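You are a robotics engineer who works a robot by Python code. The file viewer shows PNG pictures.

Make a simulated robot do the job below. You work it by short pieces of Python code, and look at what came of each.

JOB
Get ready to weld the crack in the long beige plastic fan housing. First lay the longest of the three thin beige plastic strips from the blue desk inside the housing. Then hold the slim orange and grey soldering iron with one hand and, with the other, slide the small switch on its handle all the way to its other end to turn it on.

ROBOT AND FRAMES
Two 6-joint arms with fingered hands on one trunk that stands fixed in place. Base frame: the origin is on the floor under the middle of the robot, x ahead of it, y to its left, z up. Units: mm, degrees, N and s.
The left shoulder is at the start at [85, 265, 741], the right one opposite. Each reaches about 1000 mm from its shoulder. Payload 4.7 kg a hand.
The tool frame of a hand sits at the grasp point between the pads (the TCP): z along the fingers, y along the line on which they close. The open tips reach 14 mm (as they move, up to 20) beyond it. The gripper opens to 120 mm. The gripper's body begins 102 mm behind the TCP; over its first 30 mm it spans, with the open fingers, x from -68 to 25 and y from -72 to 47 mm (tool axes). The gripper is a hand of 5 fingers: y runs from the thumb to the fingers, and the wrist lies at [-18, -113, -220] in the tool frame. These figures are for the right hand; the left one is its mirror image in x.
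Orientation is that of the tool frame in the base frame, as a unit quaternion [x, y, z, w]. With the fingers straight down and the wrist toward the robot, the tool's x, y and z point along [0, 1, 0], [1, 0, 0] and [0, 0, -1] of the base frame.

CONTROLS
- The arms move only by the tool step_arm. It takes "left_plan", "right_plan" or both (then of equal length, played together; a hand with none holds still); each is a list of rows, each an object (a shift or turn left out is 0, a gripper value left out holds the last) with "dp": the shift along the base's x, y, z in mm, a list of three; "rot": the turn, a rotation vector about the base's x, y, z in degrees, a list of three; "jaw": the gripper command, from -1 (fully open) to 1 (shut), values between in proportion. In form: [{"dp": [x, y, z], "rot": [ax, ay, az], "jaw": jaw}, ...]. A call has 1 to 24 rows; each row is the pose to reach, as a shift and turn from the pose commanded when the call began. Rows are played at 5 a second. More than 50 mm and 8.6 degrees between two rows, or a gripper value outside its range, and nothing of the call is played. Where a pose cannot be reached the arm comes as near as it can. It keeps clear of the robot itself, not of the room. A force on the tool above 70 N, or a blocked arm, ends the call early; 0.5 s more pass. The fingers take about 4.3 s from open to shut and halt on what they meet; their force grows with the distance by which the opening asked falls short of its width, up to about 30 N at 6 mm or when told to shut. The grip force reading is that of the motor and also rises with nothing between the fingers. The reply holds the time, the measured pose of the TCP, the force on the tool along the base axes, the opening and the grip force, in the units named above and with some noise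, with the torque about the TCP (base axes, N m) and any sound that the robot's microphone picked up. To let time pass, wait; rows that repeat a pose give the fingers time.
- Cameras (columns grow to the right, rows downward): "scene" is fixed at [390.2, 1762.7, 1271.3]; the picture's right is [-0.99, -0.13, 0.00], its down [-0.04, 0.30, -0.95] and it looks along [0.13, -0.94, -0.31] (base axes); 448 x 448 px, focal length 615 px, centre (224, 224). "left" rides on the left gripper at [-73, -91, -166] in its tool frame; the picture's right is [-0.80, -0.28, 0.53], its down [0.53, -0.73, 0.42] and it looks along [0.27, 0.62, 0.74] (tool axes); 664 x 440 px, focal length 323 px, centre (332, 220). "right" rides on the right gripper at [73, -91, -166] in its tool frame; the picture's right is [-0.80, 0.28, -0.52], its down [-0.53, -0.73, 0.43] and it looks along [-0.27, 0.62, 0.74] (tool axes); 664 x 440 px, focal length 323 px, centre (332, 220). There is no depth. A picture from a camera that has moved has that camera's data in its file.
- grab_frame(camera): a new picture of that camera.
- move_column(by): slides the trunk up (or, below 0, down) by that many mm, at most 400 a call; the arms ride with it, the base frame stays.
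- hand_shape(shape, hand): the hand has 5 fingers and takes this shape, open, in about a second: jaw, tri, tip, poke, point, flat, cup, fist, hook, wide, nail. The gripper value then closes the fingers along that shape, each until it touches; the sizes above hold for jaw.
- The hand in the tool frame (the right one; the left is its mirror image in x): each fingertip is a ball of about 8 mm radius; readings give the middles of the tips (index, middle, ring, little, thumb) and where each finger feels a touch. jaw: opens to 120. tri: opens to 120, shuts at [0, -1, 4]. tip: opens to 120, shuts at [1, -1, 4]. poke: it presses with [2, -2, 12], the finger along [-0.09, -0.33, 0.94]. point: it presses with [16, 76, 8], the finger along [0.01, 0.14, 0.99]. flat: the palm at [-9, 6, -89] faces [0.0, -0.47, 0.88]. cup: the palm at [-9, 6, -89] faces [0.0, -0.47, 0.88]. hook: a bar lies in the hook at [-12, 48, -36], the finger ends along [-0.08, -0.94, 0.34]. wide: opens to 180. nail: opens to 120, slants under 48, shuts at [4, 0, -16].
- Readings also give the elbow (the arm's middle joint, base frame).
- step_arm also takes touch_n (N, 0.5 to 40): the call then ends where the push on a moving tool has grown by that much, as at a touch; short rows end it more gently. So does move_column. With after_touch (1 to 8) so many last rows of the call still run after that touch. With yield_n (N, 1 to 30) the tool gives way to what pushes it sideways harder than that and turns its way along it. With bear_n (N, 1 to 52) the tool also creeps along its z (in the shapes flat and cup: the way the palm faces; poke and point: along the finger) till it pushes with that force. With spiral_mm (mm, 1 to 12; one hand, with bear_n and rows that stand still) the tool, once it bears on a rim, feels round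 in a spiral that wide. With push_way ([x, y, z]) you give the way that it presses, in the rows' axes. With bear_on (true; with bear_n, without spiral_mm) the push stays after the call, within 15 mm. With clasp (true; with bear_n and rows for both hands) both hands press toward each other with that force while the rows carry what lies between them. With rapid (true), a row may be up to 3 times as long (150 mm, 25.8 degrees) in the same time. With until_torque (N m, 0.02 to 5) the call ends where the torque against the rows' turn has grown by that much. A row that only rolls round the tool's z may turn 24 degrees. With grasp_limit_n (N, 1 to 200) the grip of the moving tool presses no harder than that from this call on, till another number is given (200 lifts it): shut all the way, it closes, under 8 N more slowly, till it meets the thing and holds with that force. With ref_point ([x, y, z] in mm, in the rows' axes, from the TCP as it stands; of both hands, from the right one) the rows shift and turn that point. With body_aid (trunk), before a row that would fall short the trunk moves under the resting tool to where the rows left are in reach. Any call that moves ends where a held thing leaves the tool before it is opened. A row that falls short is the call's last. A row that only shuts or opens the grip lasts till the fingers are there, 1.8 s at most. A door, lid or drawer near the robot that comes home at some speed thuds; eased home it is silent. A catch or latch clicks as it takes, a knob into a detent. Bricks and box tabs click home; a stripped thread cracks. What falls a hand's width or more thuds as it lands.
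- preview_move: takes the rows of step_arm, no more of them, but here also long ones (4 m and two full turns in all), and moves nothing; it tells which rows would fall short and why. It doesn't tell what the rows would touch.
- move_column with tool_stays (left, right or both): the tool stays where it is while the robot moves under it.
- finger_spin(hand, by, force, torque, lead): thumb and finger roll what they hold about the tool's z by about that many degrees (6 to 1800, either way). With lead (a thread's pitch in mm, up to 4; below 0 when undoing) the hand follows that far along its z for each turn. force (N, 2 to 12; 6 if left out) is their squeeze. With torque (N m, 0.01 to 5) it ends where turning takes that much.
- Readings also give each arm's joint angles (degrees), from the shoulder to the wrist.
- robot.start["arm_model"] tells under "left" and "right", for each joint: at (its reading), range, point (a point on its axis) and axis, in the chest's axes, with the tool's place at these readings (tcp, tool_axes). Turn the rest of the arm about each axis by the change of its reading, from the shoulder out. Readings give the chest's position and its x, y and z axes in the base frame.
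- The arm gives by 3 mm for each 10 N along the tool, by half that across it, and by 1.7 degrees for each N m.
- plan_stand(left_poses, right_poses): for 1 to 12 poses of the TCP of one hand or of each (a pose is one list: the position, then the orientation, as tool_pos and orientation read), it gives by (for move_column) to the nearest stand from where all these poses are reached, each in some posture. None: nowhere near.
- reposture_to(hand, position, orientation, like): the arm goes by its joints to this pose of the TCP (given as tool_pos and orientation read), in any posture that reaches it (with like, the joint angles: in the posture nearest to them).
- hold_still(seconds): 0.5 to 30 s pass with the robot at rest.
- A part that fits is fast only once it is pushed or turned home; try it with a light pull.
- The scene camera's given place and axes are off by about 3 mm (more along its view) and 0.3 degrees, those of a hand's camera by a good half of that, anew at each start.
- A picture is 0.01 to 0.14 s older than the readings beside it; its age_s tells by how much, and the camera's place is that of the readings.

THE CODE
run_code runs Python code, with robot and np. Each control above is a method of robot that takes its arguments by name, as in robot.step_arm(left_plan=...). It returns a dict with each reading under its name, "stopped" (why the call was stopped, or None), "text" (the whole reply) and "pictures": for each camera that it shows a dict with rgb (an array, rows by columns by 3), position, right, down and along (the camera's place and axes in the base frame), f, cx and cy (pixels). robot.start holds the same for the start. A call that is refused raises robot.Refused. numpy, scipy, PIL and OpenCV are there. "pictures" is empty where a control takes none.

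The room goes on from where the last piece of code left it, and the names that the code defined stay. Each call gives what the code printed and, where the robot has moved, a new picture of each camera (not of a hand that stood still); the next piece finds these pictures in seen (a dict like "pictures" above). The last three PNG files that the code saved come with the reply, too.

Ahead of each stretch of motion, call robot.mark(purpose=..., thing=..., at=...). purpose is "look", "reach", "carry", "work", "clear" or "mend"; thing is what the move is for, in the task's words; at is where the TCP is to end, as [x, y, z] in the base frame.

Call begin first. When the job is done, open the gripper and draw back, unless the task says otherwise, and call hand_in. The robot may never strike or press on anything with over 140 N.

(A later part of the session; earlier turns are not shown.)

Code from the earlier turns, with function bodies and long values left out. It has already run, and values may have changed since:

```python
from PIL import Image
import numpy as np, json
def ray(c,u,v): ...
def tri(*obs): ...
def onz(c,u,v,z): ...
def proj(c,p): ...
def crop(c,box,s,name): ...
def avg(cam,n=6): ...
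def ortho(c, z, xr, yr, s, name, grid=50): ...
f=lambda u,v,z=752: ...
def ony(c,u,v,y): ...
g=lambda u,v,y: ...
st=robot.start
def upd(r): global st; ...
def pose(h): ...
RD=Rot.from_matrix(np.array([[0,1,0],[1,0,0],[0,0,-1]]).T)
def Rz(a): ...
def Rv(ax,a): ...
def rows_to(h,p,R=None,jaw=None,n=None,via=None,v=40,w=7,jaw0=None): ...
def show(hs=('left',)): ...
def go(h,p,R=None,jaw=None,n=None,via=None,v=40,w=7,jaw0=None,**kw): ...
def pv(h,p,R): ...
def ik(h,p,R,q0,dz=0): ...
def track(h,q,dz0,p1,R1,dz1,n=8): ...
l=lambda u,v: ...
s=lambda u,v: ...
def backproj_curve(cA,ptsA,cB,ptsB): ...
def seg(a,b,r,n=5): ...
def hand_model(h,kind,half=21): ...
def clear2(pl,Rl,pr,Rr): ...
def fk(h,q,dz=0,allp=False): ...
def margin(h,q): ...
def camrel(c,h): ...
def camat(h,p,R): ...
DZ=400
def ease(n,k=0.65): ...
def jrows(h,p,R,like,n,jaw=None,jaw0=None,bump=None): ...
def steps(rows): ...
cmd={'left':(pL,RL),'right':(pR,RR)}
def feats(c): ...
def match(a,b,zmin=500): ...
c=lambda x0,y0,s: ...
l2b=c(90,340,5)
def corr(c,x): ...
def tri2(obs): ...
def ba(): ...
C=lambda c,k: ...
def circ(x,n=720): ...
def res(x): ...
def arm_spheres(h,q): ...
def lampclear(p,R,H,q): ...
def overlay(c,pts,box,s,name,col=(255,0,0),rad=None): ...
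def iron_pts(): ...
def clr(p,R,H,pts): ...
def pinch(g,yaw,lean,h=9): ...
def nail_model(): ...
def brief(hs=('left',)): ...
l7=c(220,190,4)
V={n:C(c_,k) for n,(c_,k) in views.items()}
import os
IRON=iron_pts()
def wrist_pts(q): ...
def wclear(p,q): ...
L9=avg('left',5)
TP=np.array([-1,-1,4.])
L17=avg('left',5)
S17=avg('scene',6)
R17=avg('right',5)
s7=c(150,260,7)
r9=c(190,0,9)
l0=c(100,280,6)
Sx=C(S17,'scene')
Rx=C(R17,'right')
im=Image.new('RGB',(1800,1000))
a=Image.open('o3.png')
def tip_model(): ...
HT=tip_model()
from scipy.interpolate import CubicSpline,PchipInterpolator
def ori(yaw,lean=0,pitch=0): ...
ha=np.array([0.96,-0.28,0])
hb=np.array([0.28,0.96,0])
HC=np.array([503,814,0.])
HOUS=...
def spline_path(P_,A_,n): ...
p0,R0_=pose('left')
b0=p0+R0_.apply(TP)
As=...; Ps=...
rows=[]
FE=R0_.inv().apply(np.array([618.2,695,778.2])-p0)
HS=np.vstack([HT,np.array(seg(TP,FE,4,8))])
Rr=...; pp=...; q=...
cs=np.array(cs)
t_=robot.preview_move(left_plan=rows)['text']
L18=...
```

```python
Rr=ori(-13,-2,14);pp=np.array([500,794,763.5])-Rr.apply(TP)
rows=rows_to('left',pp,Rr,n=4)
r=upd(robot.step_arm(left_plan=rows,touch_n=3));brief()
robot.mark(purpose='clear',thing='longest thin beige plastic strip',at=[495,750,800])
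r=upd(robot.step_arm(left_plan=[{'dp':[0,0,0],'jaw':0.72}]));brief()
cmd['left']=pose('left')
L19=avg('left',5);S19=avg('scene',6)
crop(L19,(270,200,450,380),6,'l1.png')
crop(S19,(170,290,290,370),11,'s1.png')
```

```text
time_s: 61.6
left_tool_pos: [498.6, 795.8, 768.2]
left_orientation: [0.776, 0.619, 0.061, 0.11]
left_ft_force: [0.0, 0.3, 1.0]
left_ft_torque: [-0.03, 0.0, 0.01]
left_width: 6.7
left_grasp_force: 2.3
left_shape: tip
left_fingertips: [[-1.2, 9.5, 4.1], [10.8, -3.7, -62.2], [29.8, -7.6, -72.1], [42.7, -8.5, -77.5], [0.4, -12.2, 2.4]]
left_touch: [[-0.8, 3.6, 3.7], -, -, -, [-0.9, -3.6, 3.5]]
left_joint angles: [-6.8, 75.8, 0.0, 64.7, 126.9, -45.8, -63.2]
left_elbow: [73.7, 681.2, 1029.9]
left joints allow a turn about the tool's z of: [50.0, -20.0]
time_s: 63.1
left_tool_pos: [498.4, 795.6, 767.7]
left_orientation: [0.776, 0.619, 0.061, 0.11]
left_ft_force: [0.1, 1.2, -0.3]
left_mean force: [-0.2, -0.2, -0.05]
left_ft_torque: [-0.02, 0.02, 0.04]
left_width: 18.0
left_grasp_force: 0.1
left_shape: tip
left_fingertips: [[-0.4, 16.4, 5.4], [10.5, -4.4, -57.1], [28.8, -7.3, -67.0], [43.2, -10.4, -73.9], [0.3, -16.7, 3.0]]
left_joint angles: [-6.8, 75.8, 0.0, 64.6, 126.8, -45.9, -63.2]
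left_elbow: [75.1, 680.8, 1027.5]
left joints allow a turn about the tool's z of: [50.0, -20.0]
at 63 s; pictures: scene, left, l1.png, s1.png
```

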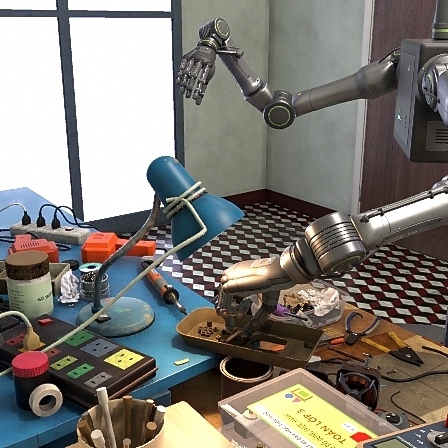

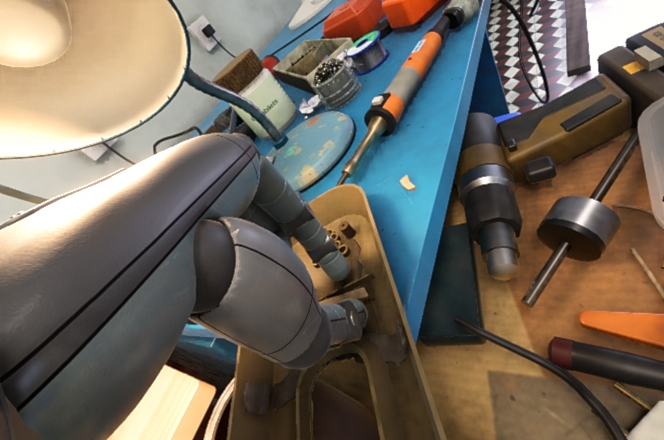

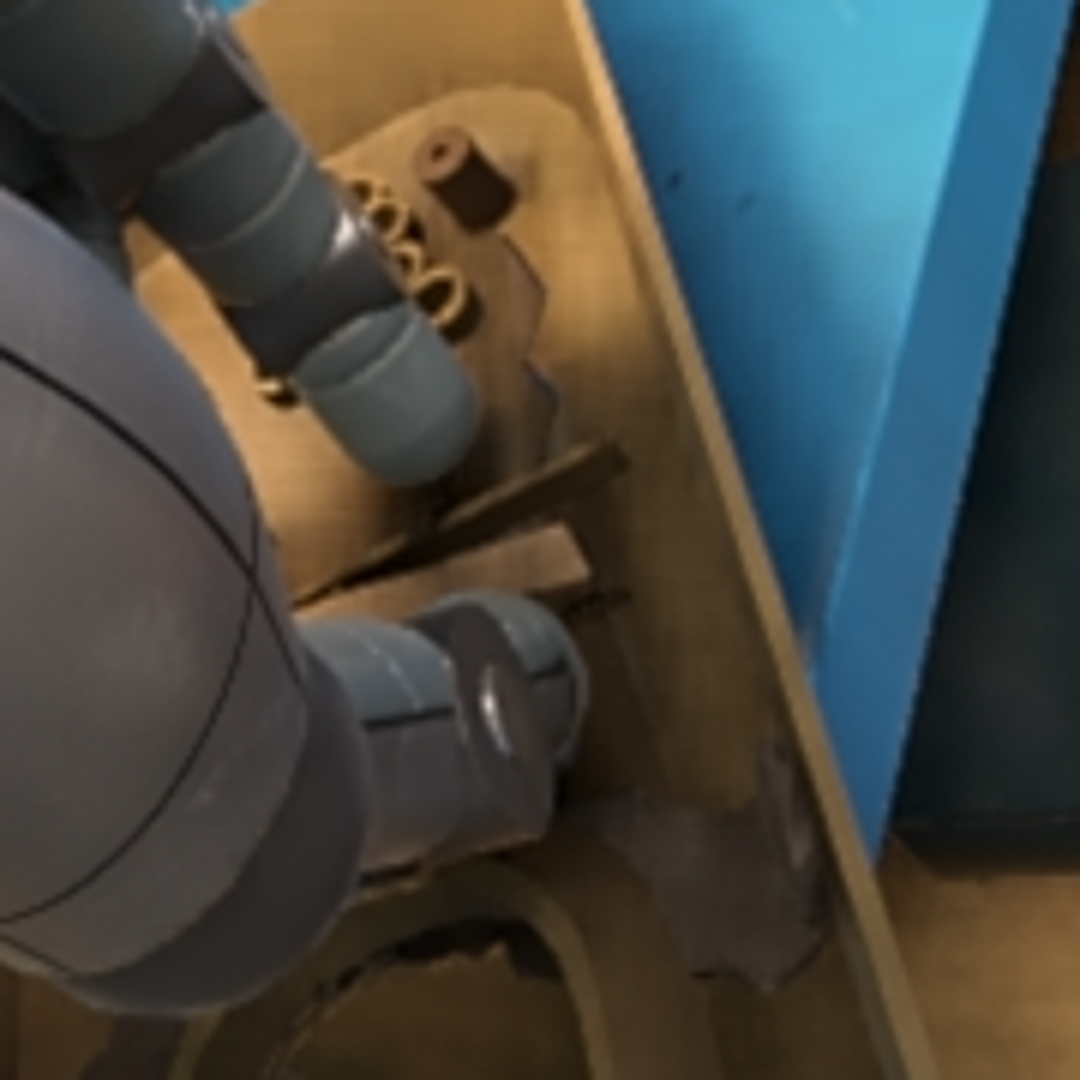

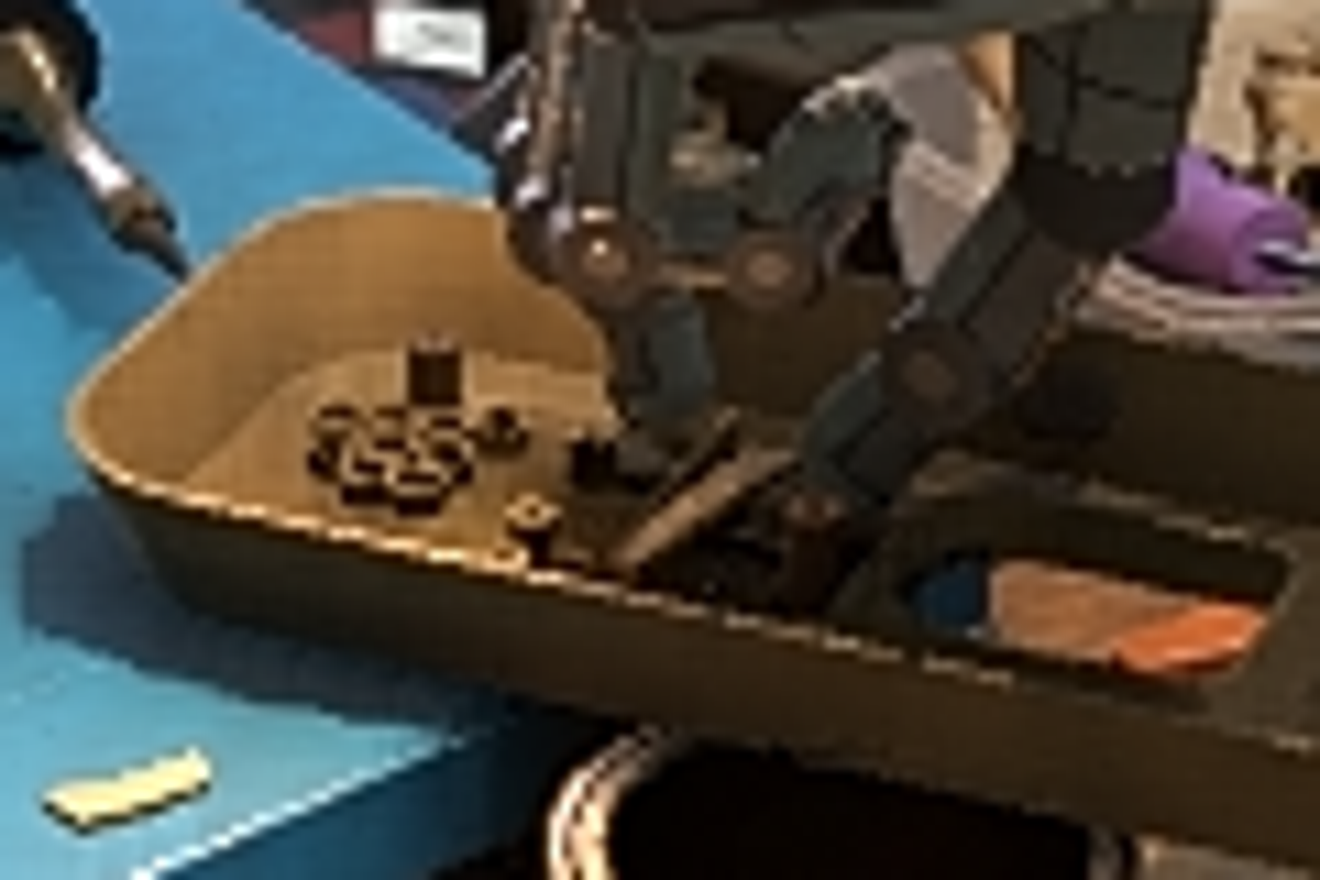

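```python
p0,R0_=cmd['left'];b0=p0+R0_.apply(TP)
Ps,As=spline_path([b0,[494,785,790],[490,745,800],[510,680,803],[580,605,815],[680,568,822]],[[-13,-2,14],[-13,0,24],[-11,1,28],[-3,2,24],[14,1,11],[31,0,0]],20)
q=np.array(st['left_joint angles']);rows=[];cs=[]
for b_,a_ in zip(Ps,As):
    Rr=ori(*a_);pp=b_-Rr.apply(TP);q,e=ik('left',pp,Rr,q,DZ)
    cs.append((wclear(pp,q),lampclear(pp,Rr,HT,q)[0],clr(pp,Rr,HT,HOUS)[0],clr(pp,Rr,HT,IRON)[0]))
    rows.append({'dp':(pp-p0).tolist(),'rot':(Rr*R0_.inv()).as_rotvec(degrees=True).tolist()})
for r_ in rows[7:]:r_['jaw']=-1
cs=np.array(cs);print(Ps.round());print(cs.T,steps(rows),q.round());t_=robot.preview_move(left_plan=rows)['text'];print(t_)
if cs[:,1].min()>19 and cs[:,2].min()>6 and t_.startswith('every'):
    robot.mark(purpose='reach',thing='slim orange and grey soldering iron',at=[709,583,762])
    r=upd(robot.step_arm(left_plan=rows,grasp_limit_n=200));brief();cmd['left']=(pp,Rr)
    if not r['stopped']: r=upd(robot.hand_shape(shape='jaw',hand='left'));brief()
    L20=avg('left',5);S20=avg('scene',6);R20=avg('right',5)
    crop(L20,(220,140,520,440),4,'l1.png')
    crop(S20,(120,230,340,390),6,'s1.png')
    crop(L19,(330,10,470,190),7,'l2.png')
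```

```text
[[497. 793. 770.]
 [496. 791. 780.]
 [494. 785. 790.]
 [492. 772. 797.]
 [490. 753. 800.]
 [491. 732. 800.]
 [496. 710. 801.]
 [505. 690. 802.]
 [516. 670. 804.]
 [530. 650. 807.]
 [546. 632. 810.]
 [564. 616. 813.]
 [582. 604. 815.]
 [601. 594. 817.]
 [620. 586. 819.]
 [637. 580. 820.]
 [652. 576. 821.]
 [664. 572. 821.]
 [674. 570. 822.]
 [680. 568. 822.]]
[[108.6 122.5 134.  142.1 147.7 148.9 151.  161.1 144.8 144.5 146.5 151.3
  158.1 165.2 171.9 178.5 184.8 190.8 193.6 195.5]
 [ 53.5  50.6  45.9  43.5  42.2  38.6  32.1  29.9  35.1  46.4  61.5  77.7
   92.4 106.1 118.  128.8 138.7 147.  153.6 157.9]
 [ 16.7  16.1  13.5   9.9  13.2  27.6  45.1  62.4  78.3  92.1 105.7 115.6
  123.4 131.7 140.2 148.6 156.5 163.5 169.1 172.8]
 [ 79.7  85.6  91.2  93.6  95.   96.3  97.9 100.2 101.1  92.7  85.3  80.8
   75.8  69.2  60.6  53.5  47.9  44.   41.6  40.4]] (np.float64(24.3), np.float64(5.2)) [ 28.  48.   0.  94.  27. -90.  37.]
left hand would fall short: row 5, 6, 7, 8, 9, 10, 11 (row 5: joint 4 at its end (1 is at the shoulder); short by 4.0 mm and 1.0 degrees; another posture of the arm reaches the last pose; with body_aid the robot looks for a place from which the rows are in reach)
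left fingertips at the last pose, as now bent (base frame): [[695.0, 576.0, 821.0], [673.0, 575.0, 883.0], [660.0, 589.0, 893.0], [651.0, 600.0, 900.0], [667.0, 560.0, 823.0]]
at 63 s; pictures: scene
```

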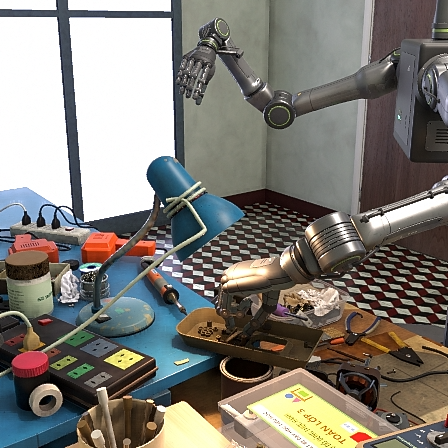

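```python
Ps,As=spline_path([b0,[494,785,790],[489,745,798],[508,680,800],[580,605,812],[680,568,822]],[[-13,-2,14],[-10,0,19],[-4,1,21],[6,1,17],[19,0,8],[31,0,0]],20)
q=np.array(st['left_joint angles']);rows=[];cs=[]
for b_,a_ in zip(Ps,As):
    Rr=ori(*a_);pp=b_-Rr.apply(TP);q,e=ik('left',pp,Rr,q,DZ)
    cs.append((wclear(pp,q),lampclear(pp,Rr,HT,q)[0],clr(pp,Rr,HT,HOUS)[0],q[4]))
    rows.append({'dp':(pp-p0).tolist(),'rot':(Rr*R0_.inv()).as_rotvec(degrees=True).tolist()})
for r_ in rows[8:]:r_['jaw']=-1
cs=np.array(cs);print(cs.T.round(),steps(rows),q.round());t_=robot.preview_move(left_plan=rows)['text'];print(t_)
if cs[:,1].min()>19 and cs[:,2].min()>6 and t_.startswith('every'):
    robot.mark(purpose='reach',thing='slim orange and grey soldering iron',at=[709,583,762])
    r=upd(robot.step_arm(left_plan=rows,grasp_limit_n=200));brief();cmd['left']=(pp,Rr)
    if not r['stopped']: r=upd(robot.hand_shape(shape='jaw',hand='left'));brief()
    L20=avg('left',5);S20=avg('scene',6);R20=avg('right',5)
    crop(L20,(220,140,520,440),4,'l1.png')
    crop(S20,(120,230,340,390),6,'s1.png')
    crop(L19,(330,10,470,190),7,'l2.png')
```

```text
[[104. 112. 121. 129. 139. 152. 145. 142. 144. 146. 149. 154. 160. 167.
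  173. 180. 186. 191. 194. 196.]
 [ 52.  46.  39.  35.  35.  34.  30.  29.  34.  45.  59.  75.  90. 104.
  116. 128. 138. 146. 153. 158.]
 [ 17.  16.  14.  10.  14.  29.  46.  61.  76.  90. 103. 111. 118. 127.
  137. 146. 155. 163. 169. 173.]
 [129. 133. 139. 143. 145. 130.  67.  45.  42.  42.  42.  41.  40.  37.
   35.  33.  31.  29.  28.  27.]] (np.float64(24.3), np.float64(3.8)) [ 28.  48.   0.  94.  27. -90.  37.]
every row is in reach
left fingertips at the last pose, as now bent (base frame): [[695.0, 576.0, 821.0], [673.0, 575.0, 883.0], [660.0, 589.0, 893.0], [651.0, 600.0, 900.0], [667.0, 560.0, 823.0]]
time_s: 68.5
left_tool_pos: [680.9, 568.5, 825.3]
left_orientation: [0.496, 0.869, 0.001, -0.001]
left_ft_force: [0.6, 0.0, -0.3]
left_ft_torque: [0.03, -0.02, 0.01]
left_width: 108.6
left_grasp_force: 0.0
left_shape: tip
left_fingertips: [[0.3, 68.2, 2.8], [10.8, -3.6, -56.5], [29.2, -7.8, -65.7], [43.2, -10.4, -73.9], [1.2, -69.1, 1.9]]
left_joint angles: [27.6, 48.1, 0.0, 95.2, 27.4, -90.9, 37.1]
left_elbow: [277.3, 566.4, 907.8]
left joints allow a turn about the tool's z of: [130.0, -50.0]
time_s: 69.8
left_tool_pos: [681.0, 568.3, 825.0]
left_orientation: [0.496, 0.869, 0.001, -0.001]
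left_ft_force: [0.7, 0.9, 0.0]
left_ft_torque: [-0.03, 0.0, 0.0]
left_width: 114.1
left_grasp_force: 0.1
left_shape: jaw
left_fingertips: [[-6.9, 68.4, 3.6], [13.9, 64.7, 5.2], [33.1, 59.8, 1.8], [51.9, 55.7, -17.4], [0.5, -69.6, 1.8]]
left_joint angles: [27.6, 48.1, 0.0, 95.2, 27.4, -90.9, 37.1]
left_elbow: [277.3, 566.4, 907.8]
at 70 s; pictures: scene, left, l1.png, s1.png, l2.png
```

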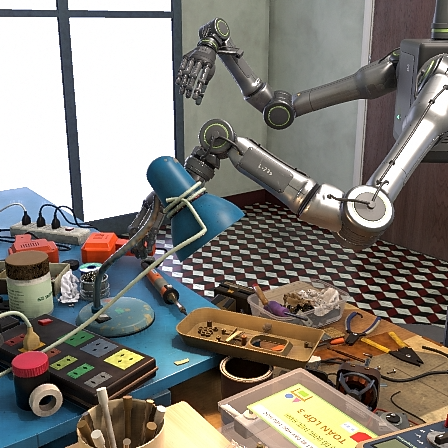

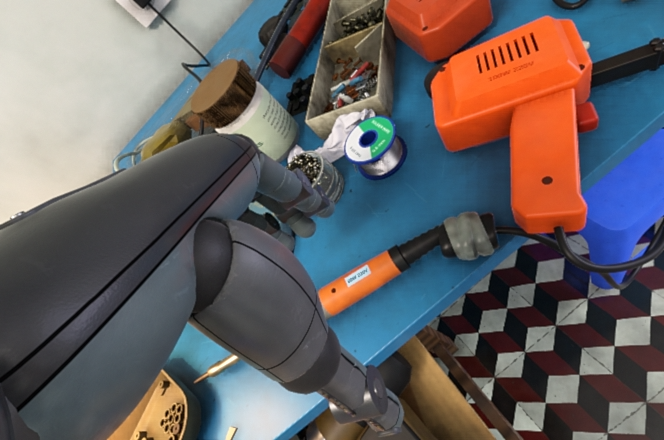

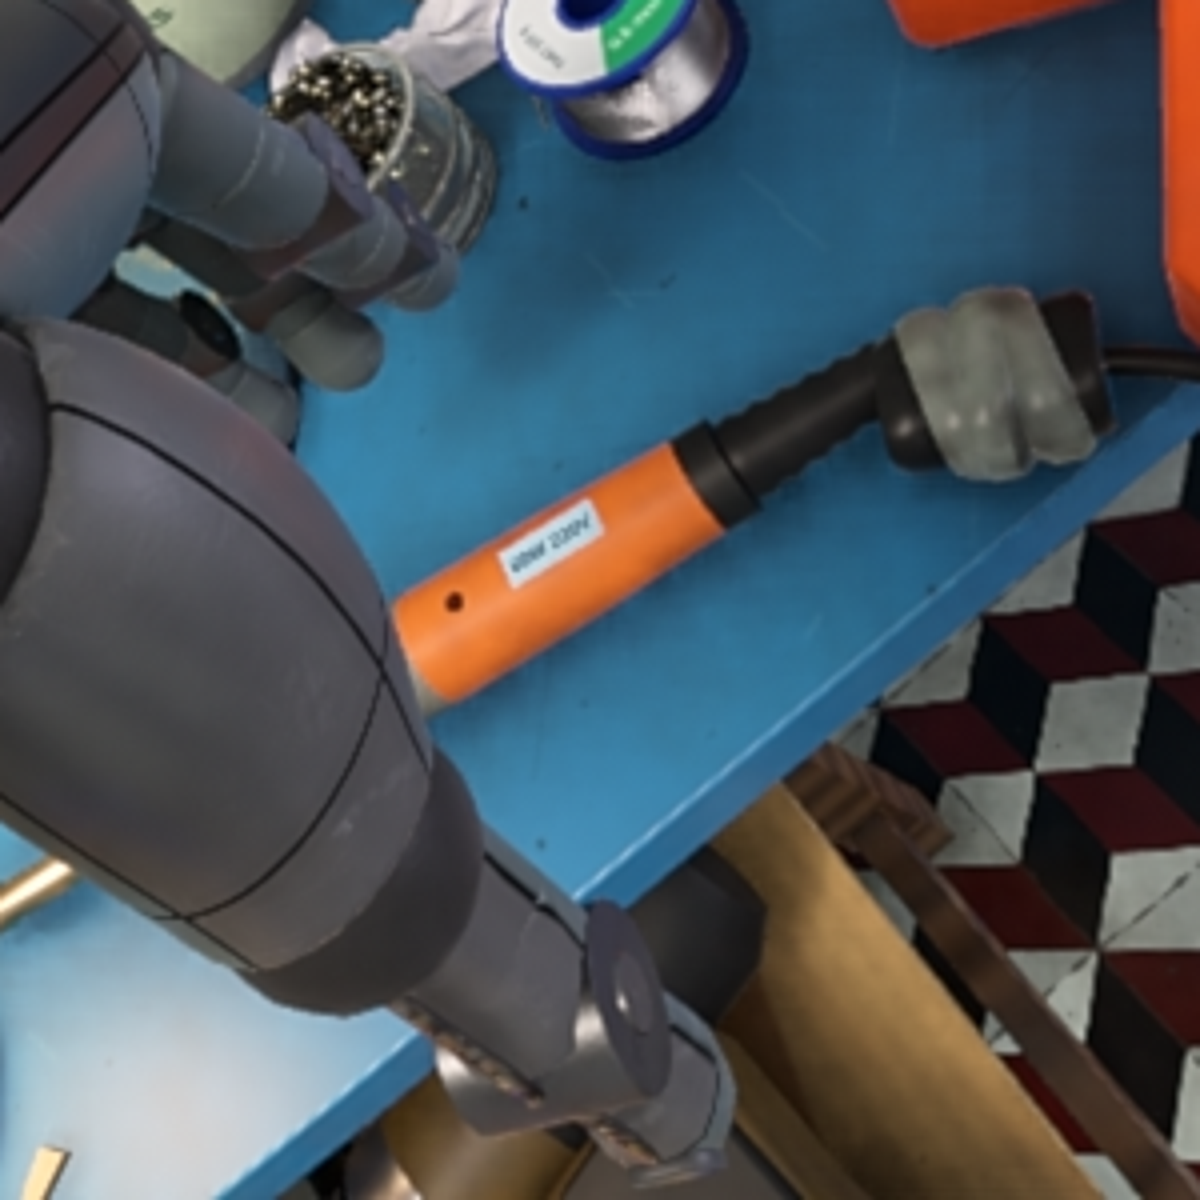

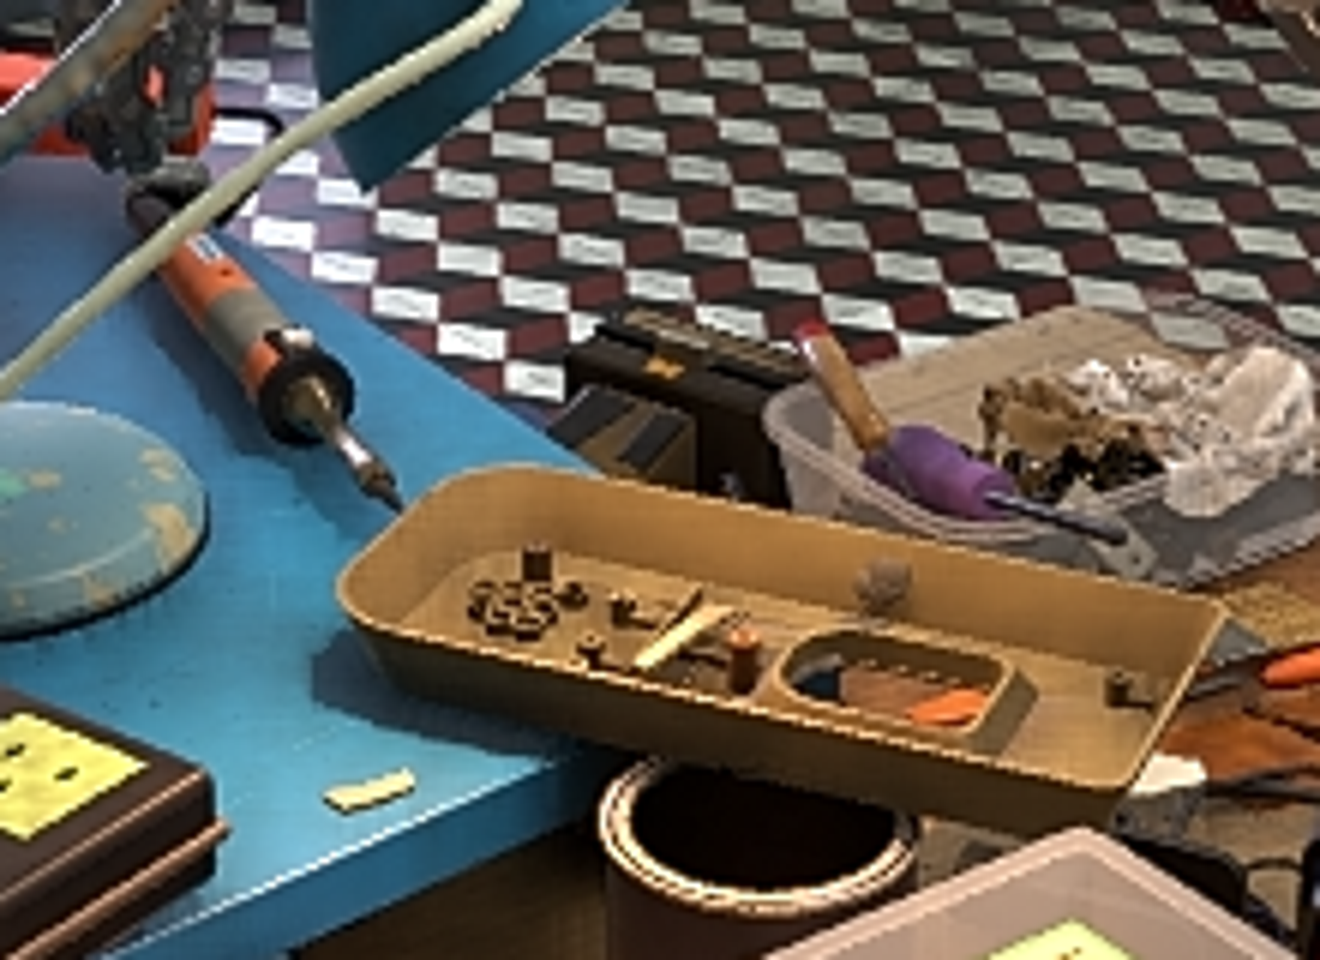

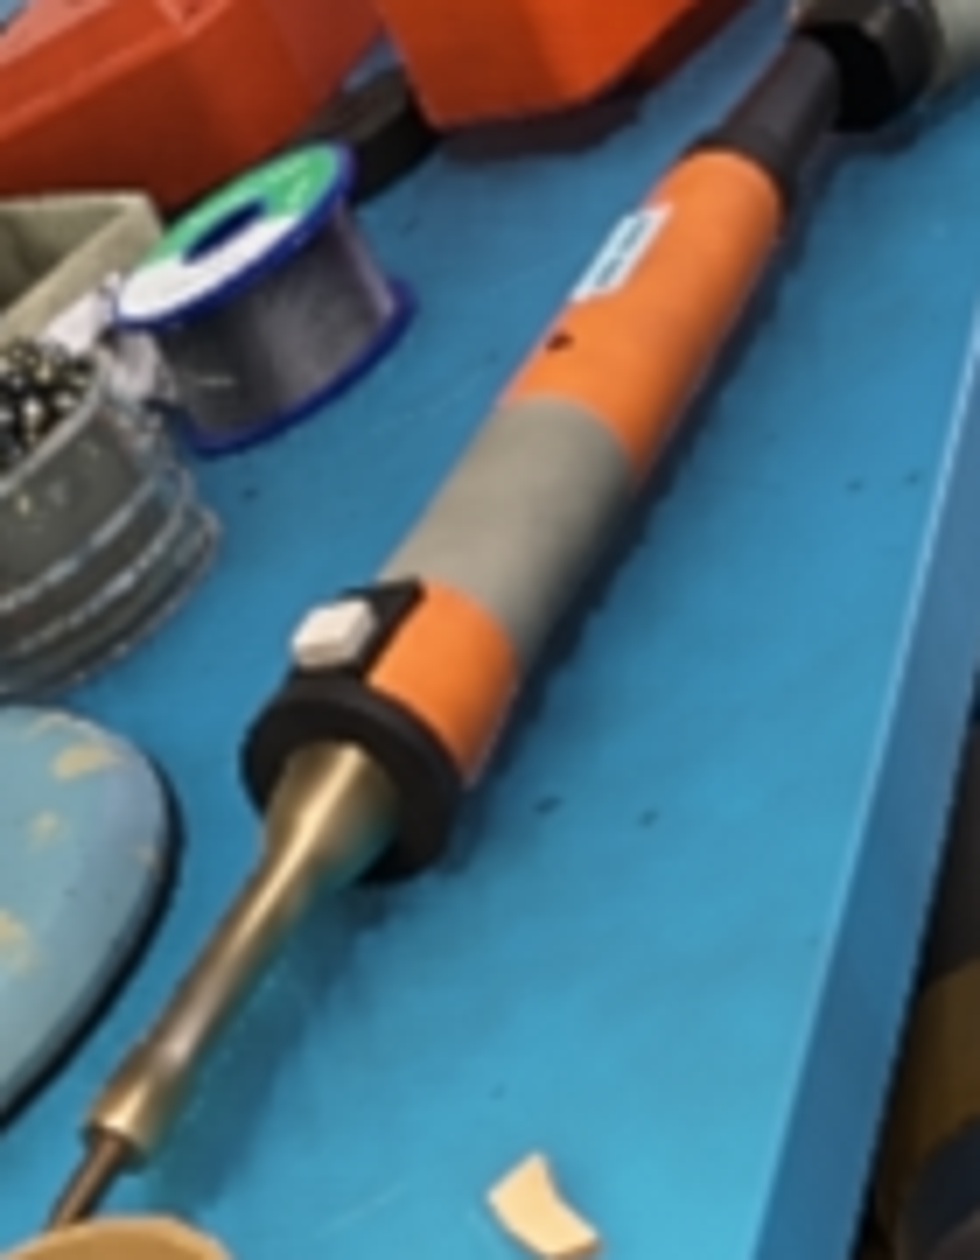

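```python
l19=c(330,10,7);l20=c(220,140,4);s20=c(120,230,6);V19,V20,VS=C(L19,'left'),C(L20,'left'),C(S20,'scene');V17=C(L17,'left')
scr=tri((V19,*l19(559,342)),(V20,*l20(455,601)),(VS,*s20(227,271)));print('screw',scr)
lab=tri((V19,*l19(620,254)),(V20,*l20(552,544)));print('label',lab)
tipp=tri((V17,*l7(276,970)),(V20,193.5,382));print('tip',tipp)
knob=tri((V19,*l19(335,625)),(C(S17,'scene'),*s7(137,183)),(C(R17,'right'),*r9(722,930)));print('knob',knob)
print('sleeve end',tri((V17,*l7(281,806)),(V19,*l19(112,1148))))
ortho(V20,760,(590,800),(470,780),5,'o.png',grid=20)
crop(L18,(375,100,425,150),20,'l1.png');crop(L19,(360,85,410,135),20,'l2.png')
```

```text
screw (array([691.6, 608.9, 773.3]), [1.1, 1.0, 1.1])
label (array([704.1, 589. , 771.9]), [0.9, 0.9])
tip (array([597.4, 763.1, 760.6]), [0.3, 0.3])
knob (array([652.8, 672.5, 779.4]), [1.2, 0.5, 1.1])
sleeve end (array([610.9, 742.8, 760.9]), [0.0, 0.0])
at 70 s; pictures: o.png, l1.png, l2.png
```

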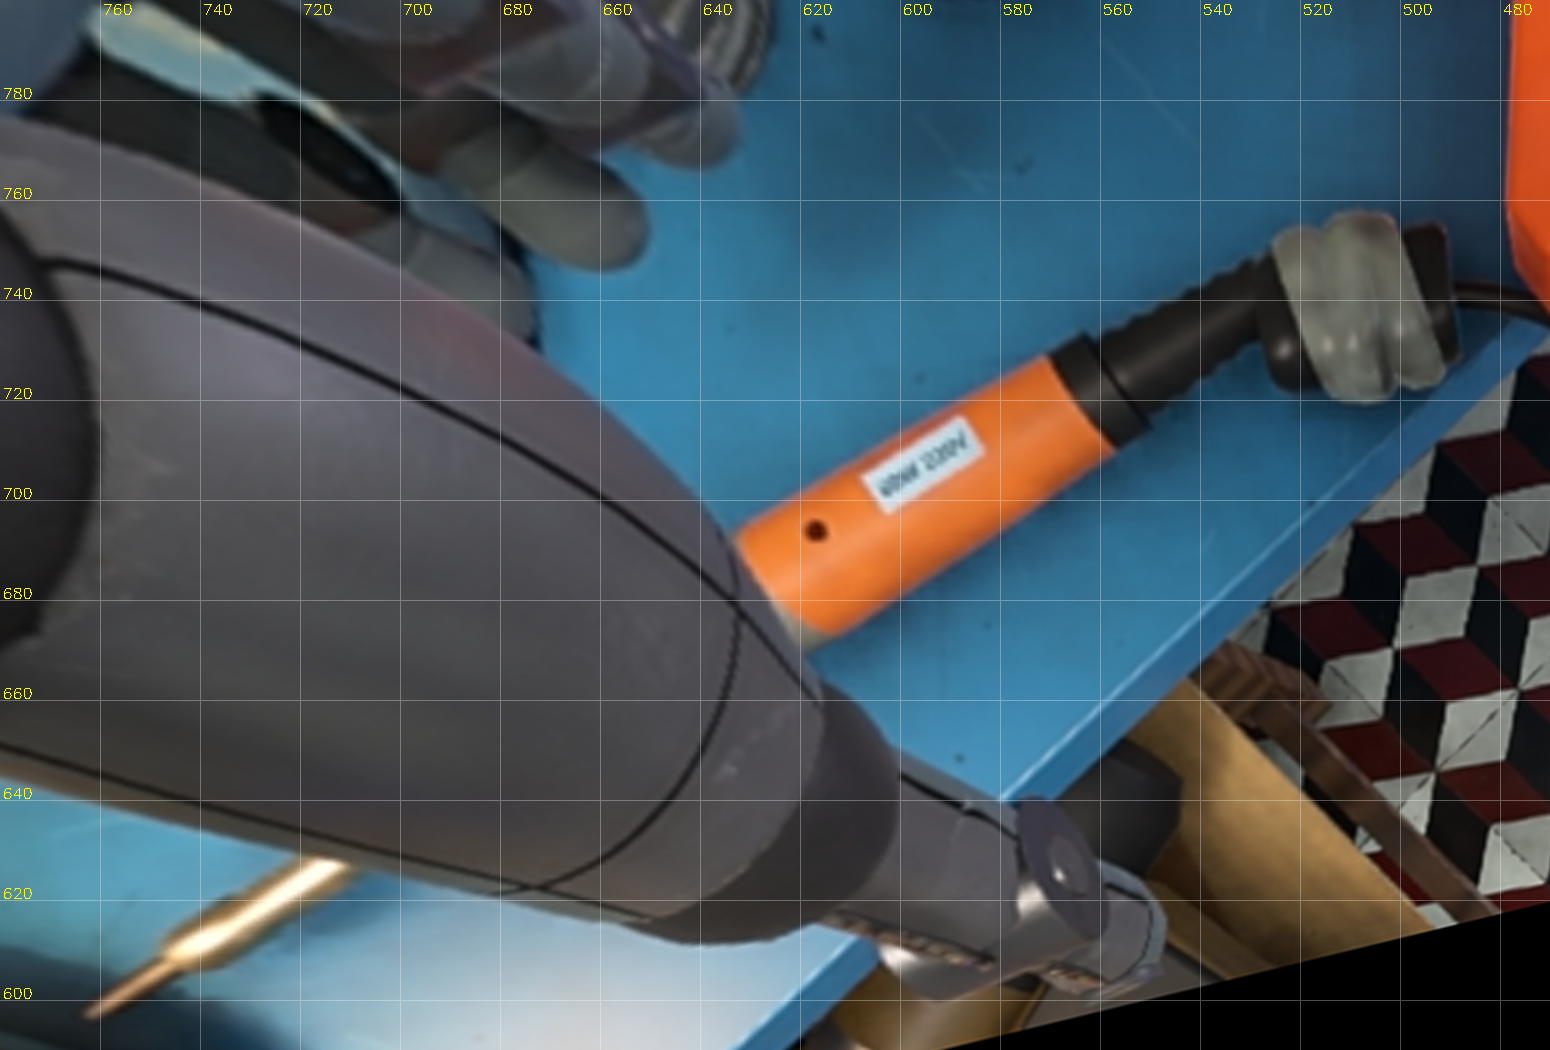

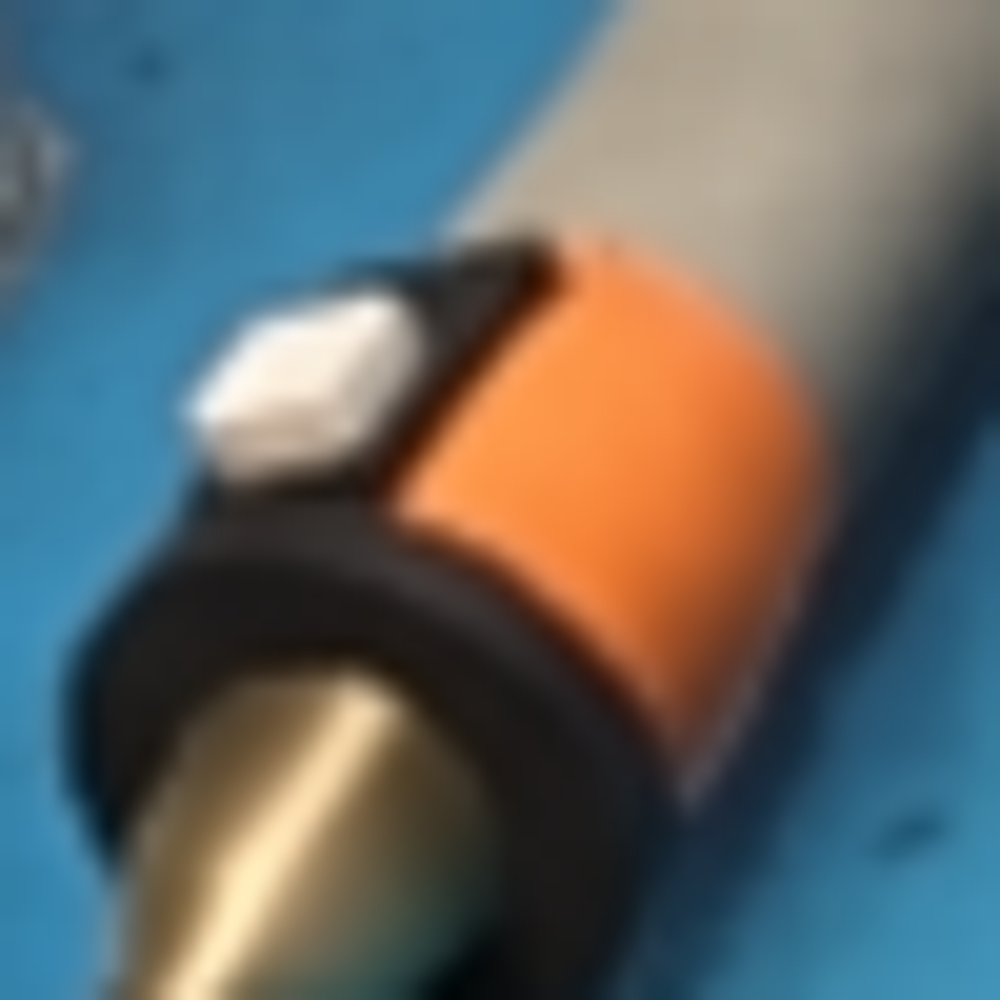

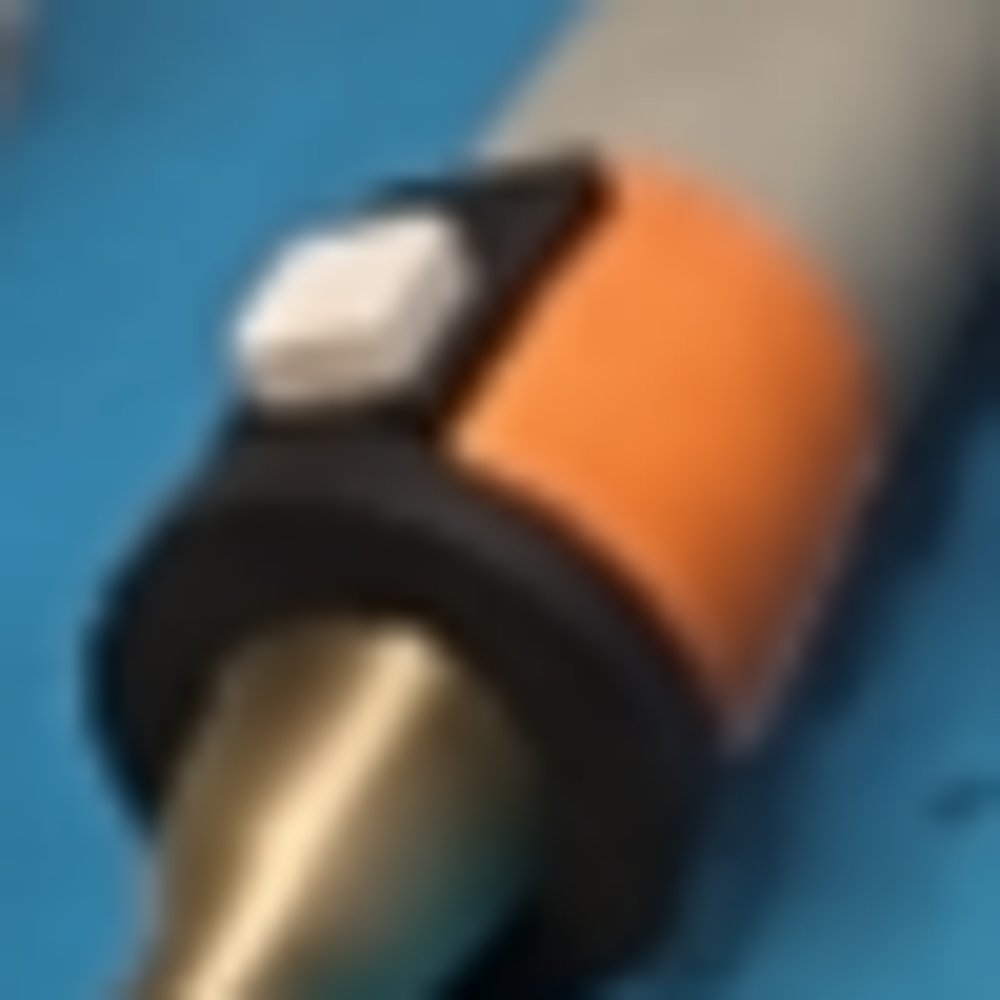

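```python
PG=np.array([709,580.3,762.5]);RG=ori(31.4)
rows=rows_to('left',PG,RG,jaw=0.15,n=11,via=[PG+[0,0,55]])
r=upd(robot.step_arm(left_plan=rows));brief();cmd['left']=(PG,RG)
if not r['stopped'] and 'left_touch' not in r:
    r=upd(robot.step_arm(left_plan=[{'dp':[0,0,0],'jaw':1}]*2));brief()
L21=avg('left',5);S21=avg('scene',6);R21=avg('right',5)
crop(L21,(220,140,520,440),4,'l1.png')
crop(S21,(110,220,230,330),10,'s1.png')
crop(R21,(230,70,350,180),9,'r1.png')
```

```text
time_s: 72.5
left_tool_pos: [709.5, 578.9, 761.8]
left_orientation: [0.492, 0.871, -0.002, -0.003]
left_ft_force: [0.7, -0.6, 1.1]
left_ft_torque: [-0.03, 0.01, 0.01]
left_width: 51.5
left_grasp_force: 0.1
left_shape: jaw
left_fingertips: [[-6.9, 33.0, 5.0], [13.3, 33.8, 4.1], [32.8, 34.0, 0.1], [50.6, 37.1, -13.9], [0.5, -34.9, 3.3]]
left_joint angles: [27.9, 42.9, 0.0, 84.9, 22.4, -82.2, 33.1]
left_elbow: [289.9, 538.6, 881.6]
left joints allow a turn about the tool's z of: [100.0, -110.0]
time_s: 74.9
left_tool_pos: [709.4, 579.5, 761.7]
left_orientation: [0.493, 0.87, -0.001, -0.003]
left_ft_force: [-1.4, -0.7, 0.6]
left_mean force: [-0.28, 0.28, 0.0]
left_ft_torque: [-0.07, -0.05, -0.03]
left_width: 13.4
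left_grasp_force: 30.1
left_shape: jaw
left_fingertips: [[-7.8, 15.0, 5.1], [14.1, 14.6, 5.8], [31.6, 14.8, -0.4], [51.3, 12.3, -13.8], [-0.2, -18.2, 3.2]]
left_touch: [[-8.3, 10.8, 4.2], [12.8, 9.9, 3.2], [31.6, 9.0, -0.4], -, [-0.1, -11.6, 3.4]]
left_joint angles: [27.9, 42.9, 0.0, 84.9, 22.4, -82.0, 33.0]
left_elbow: [289.9, 538.6, 881.6]
left joints allow a turn about the tool's z of: [100.0, -110.0]
at 75 s; pictures: scene, left, l1.png, s1.png, r1.png
```

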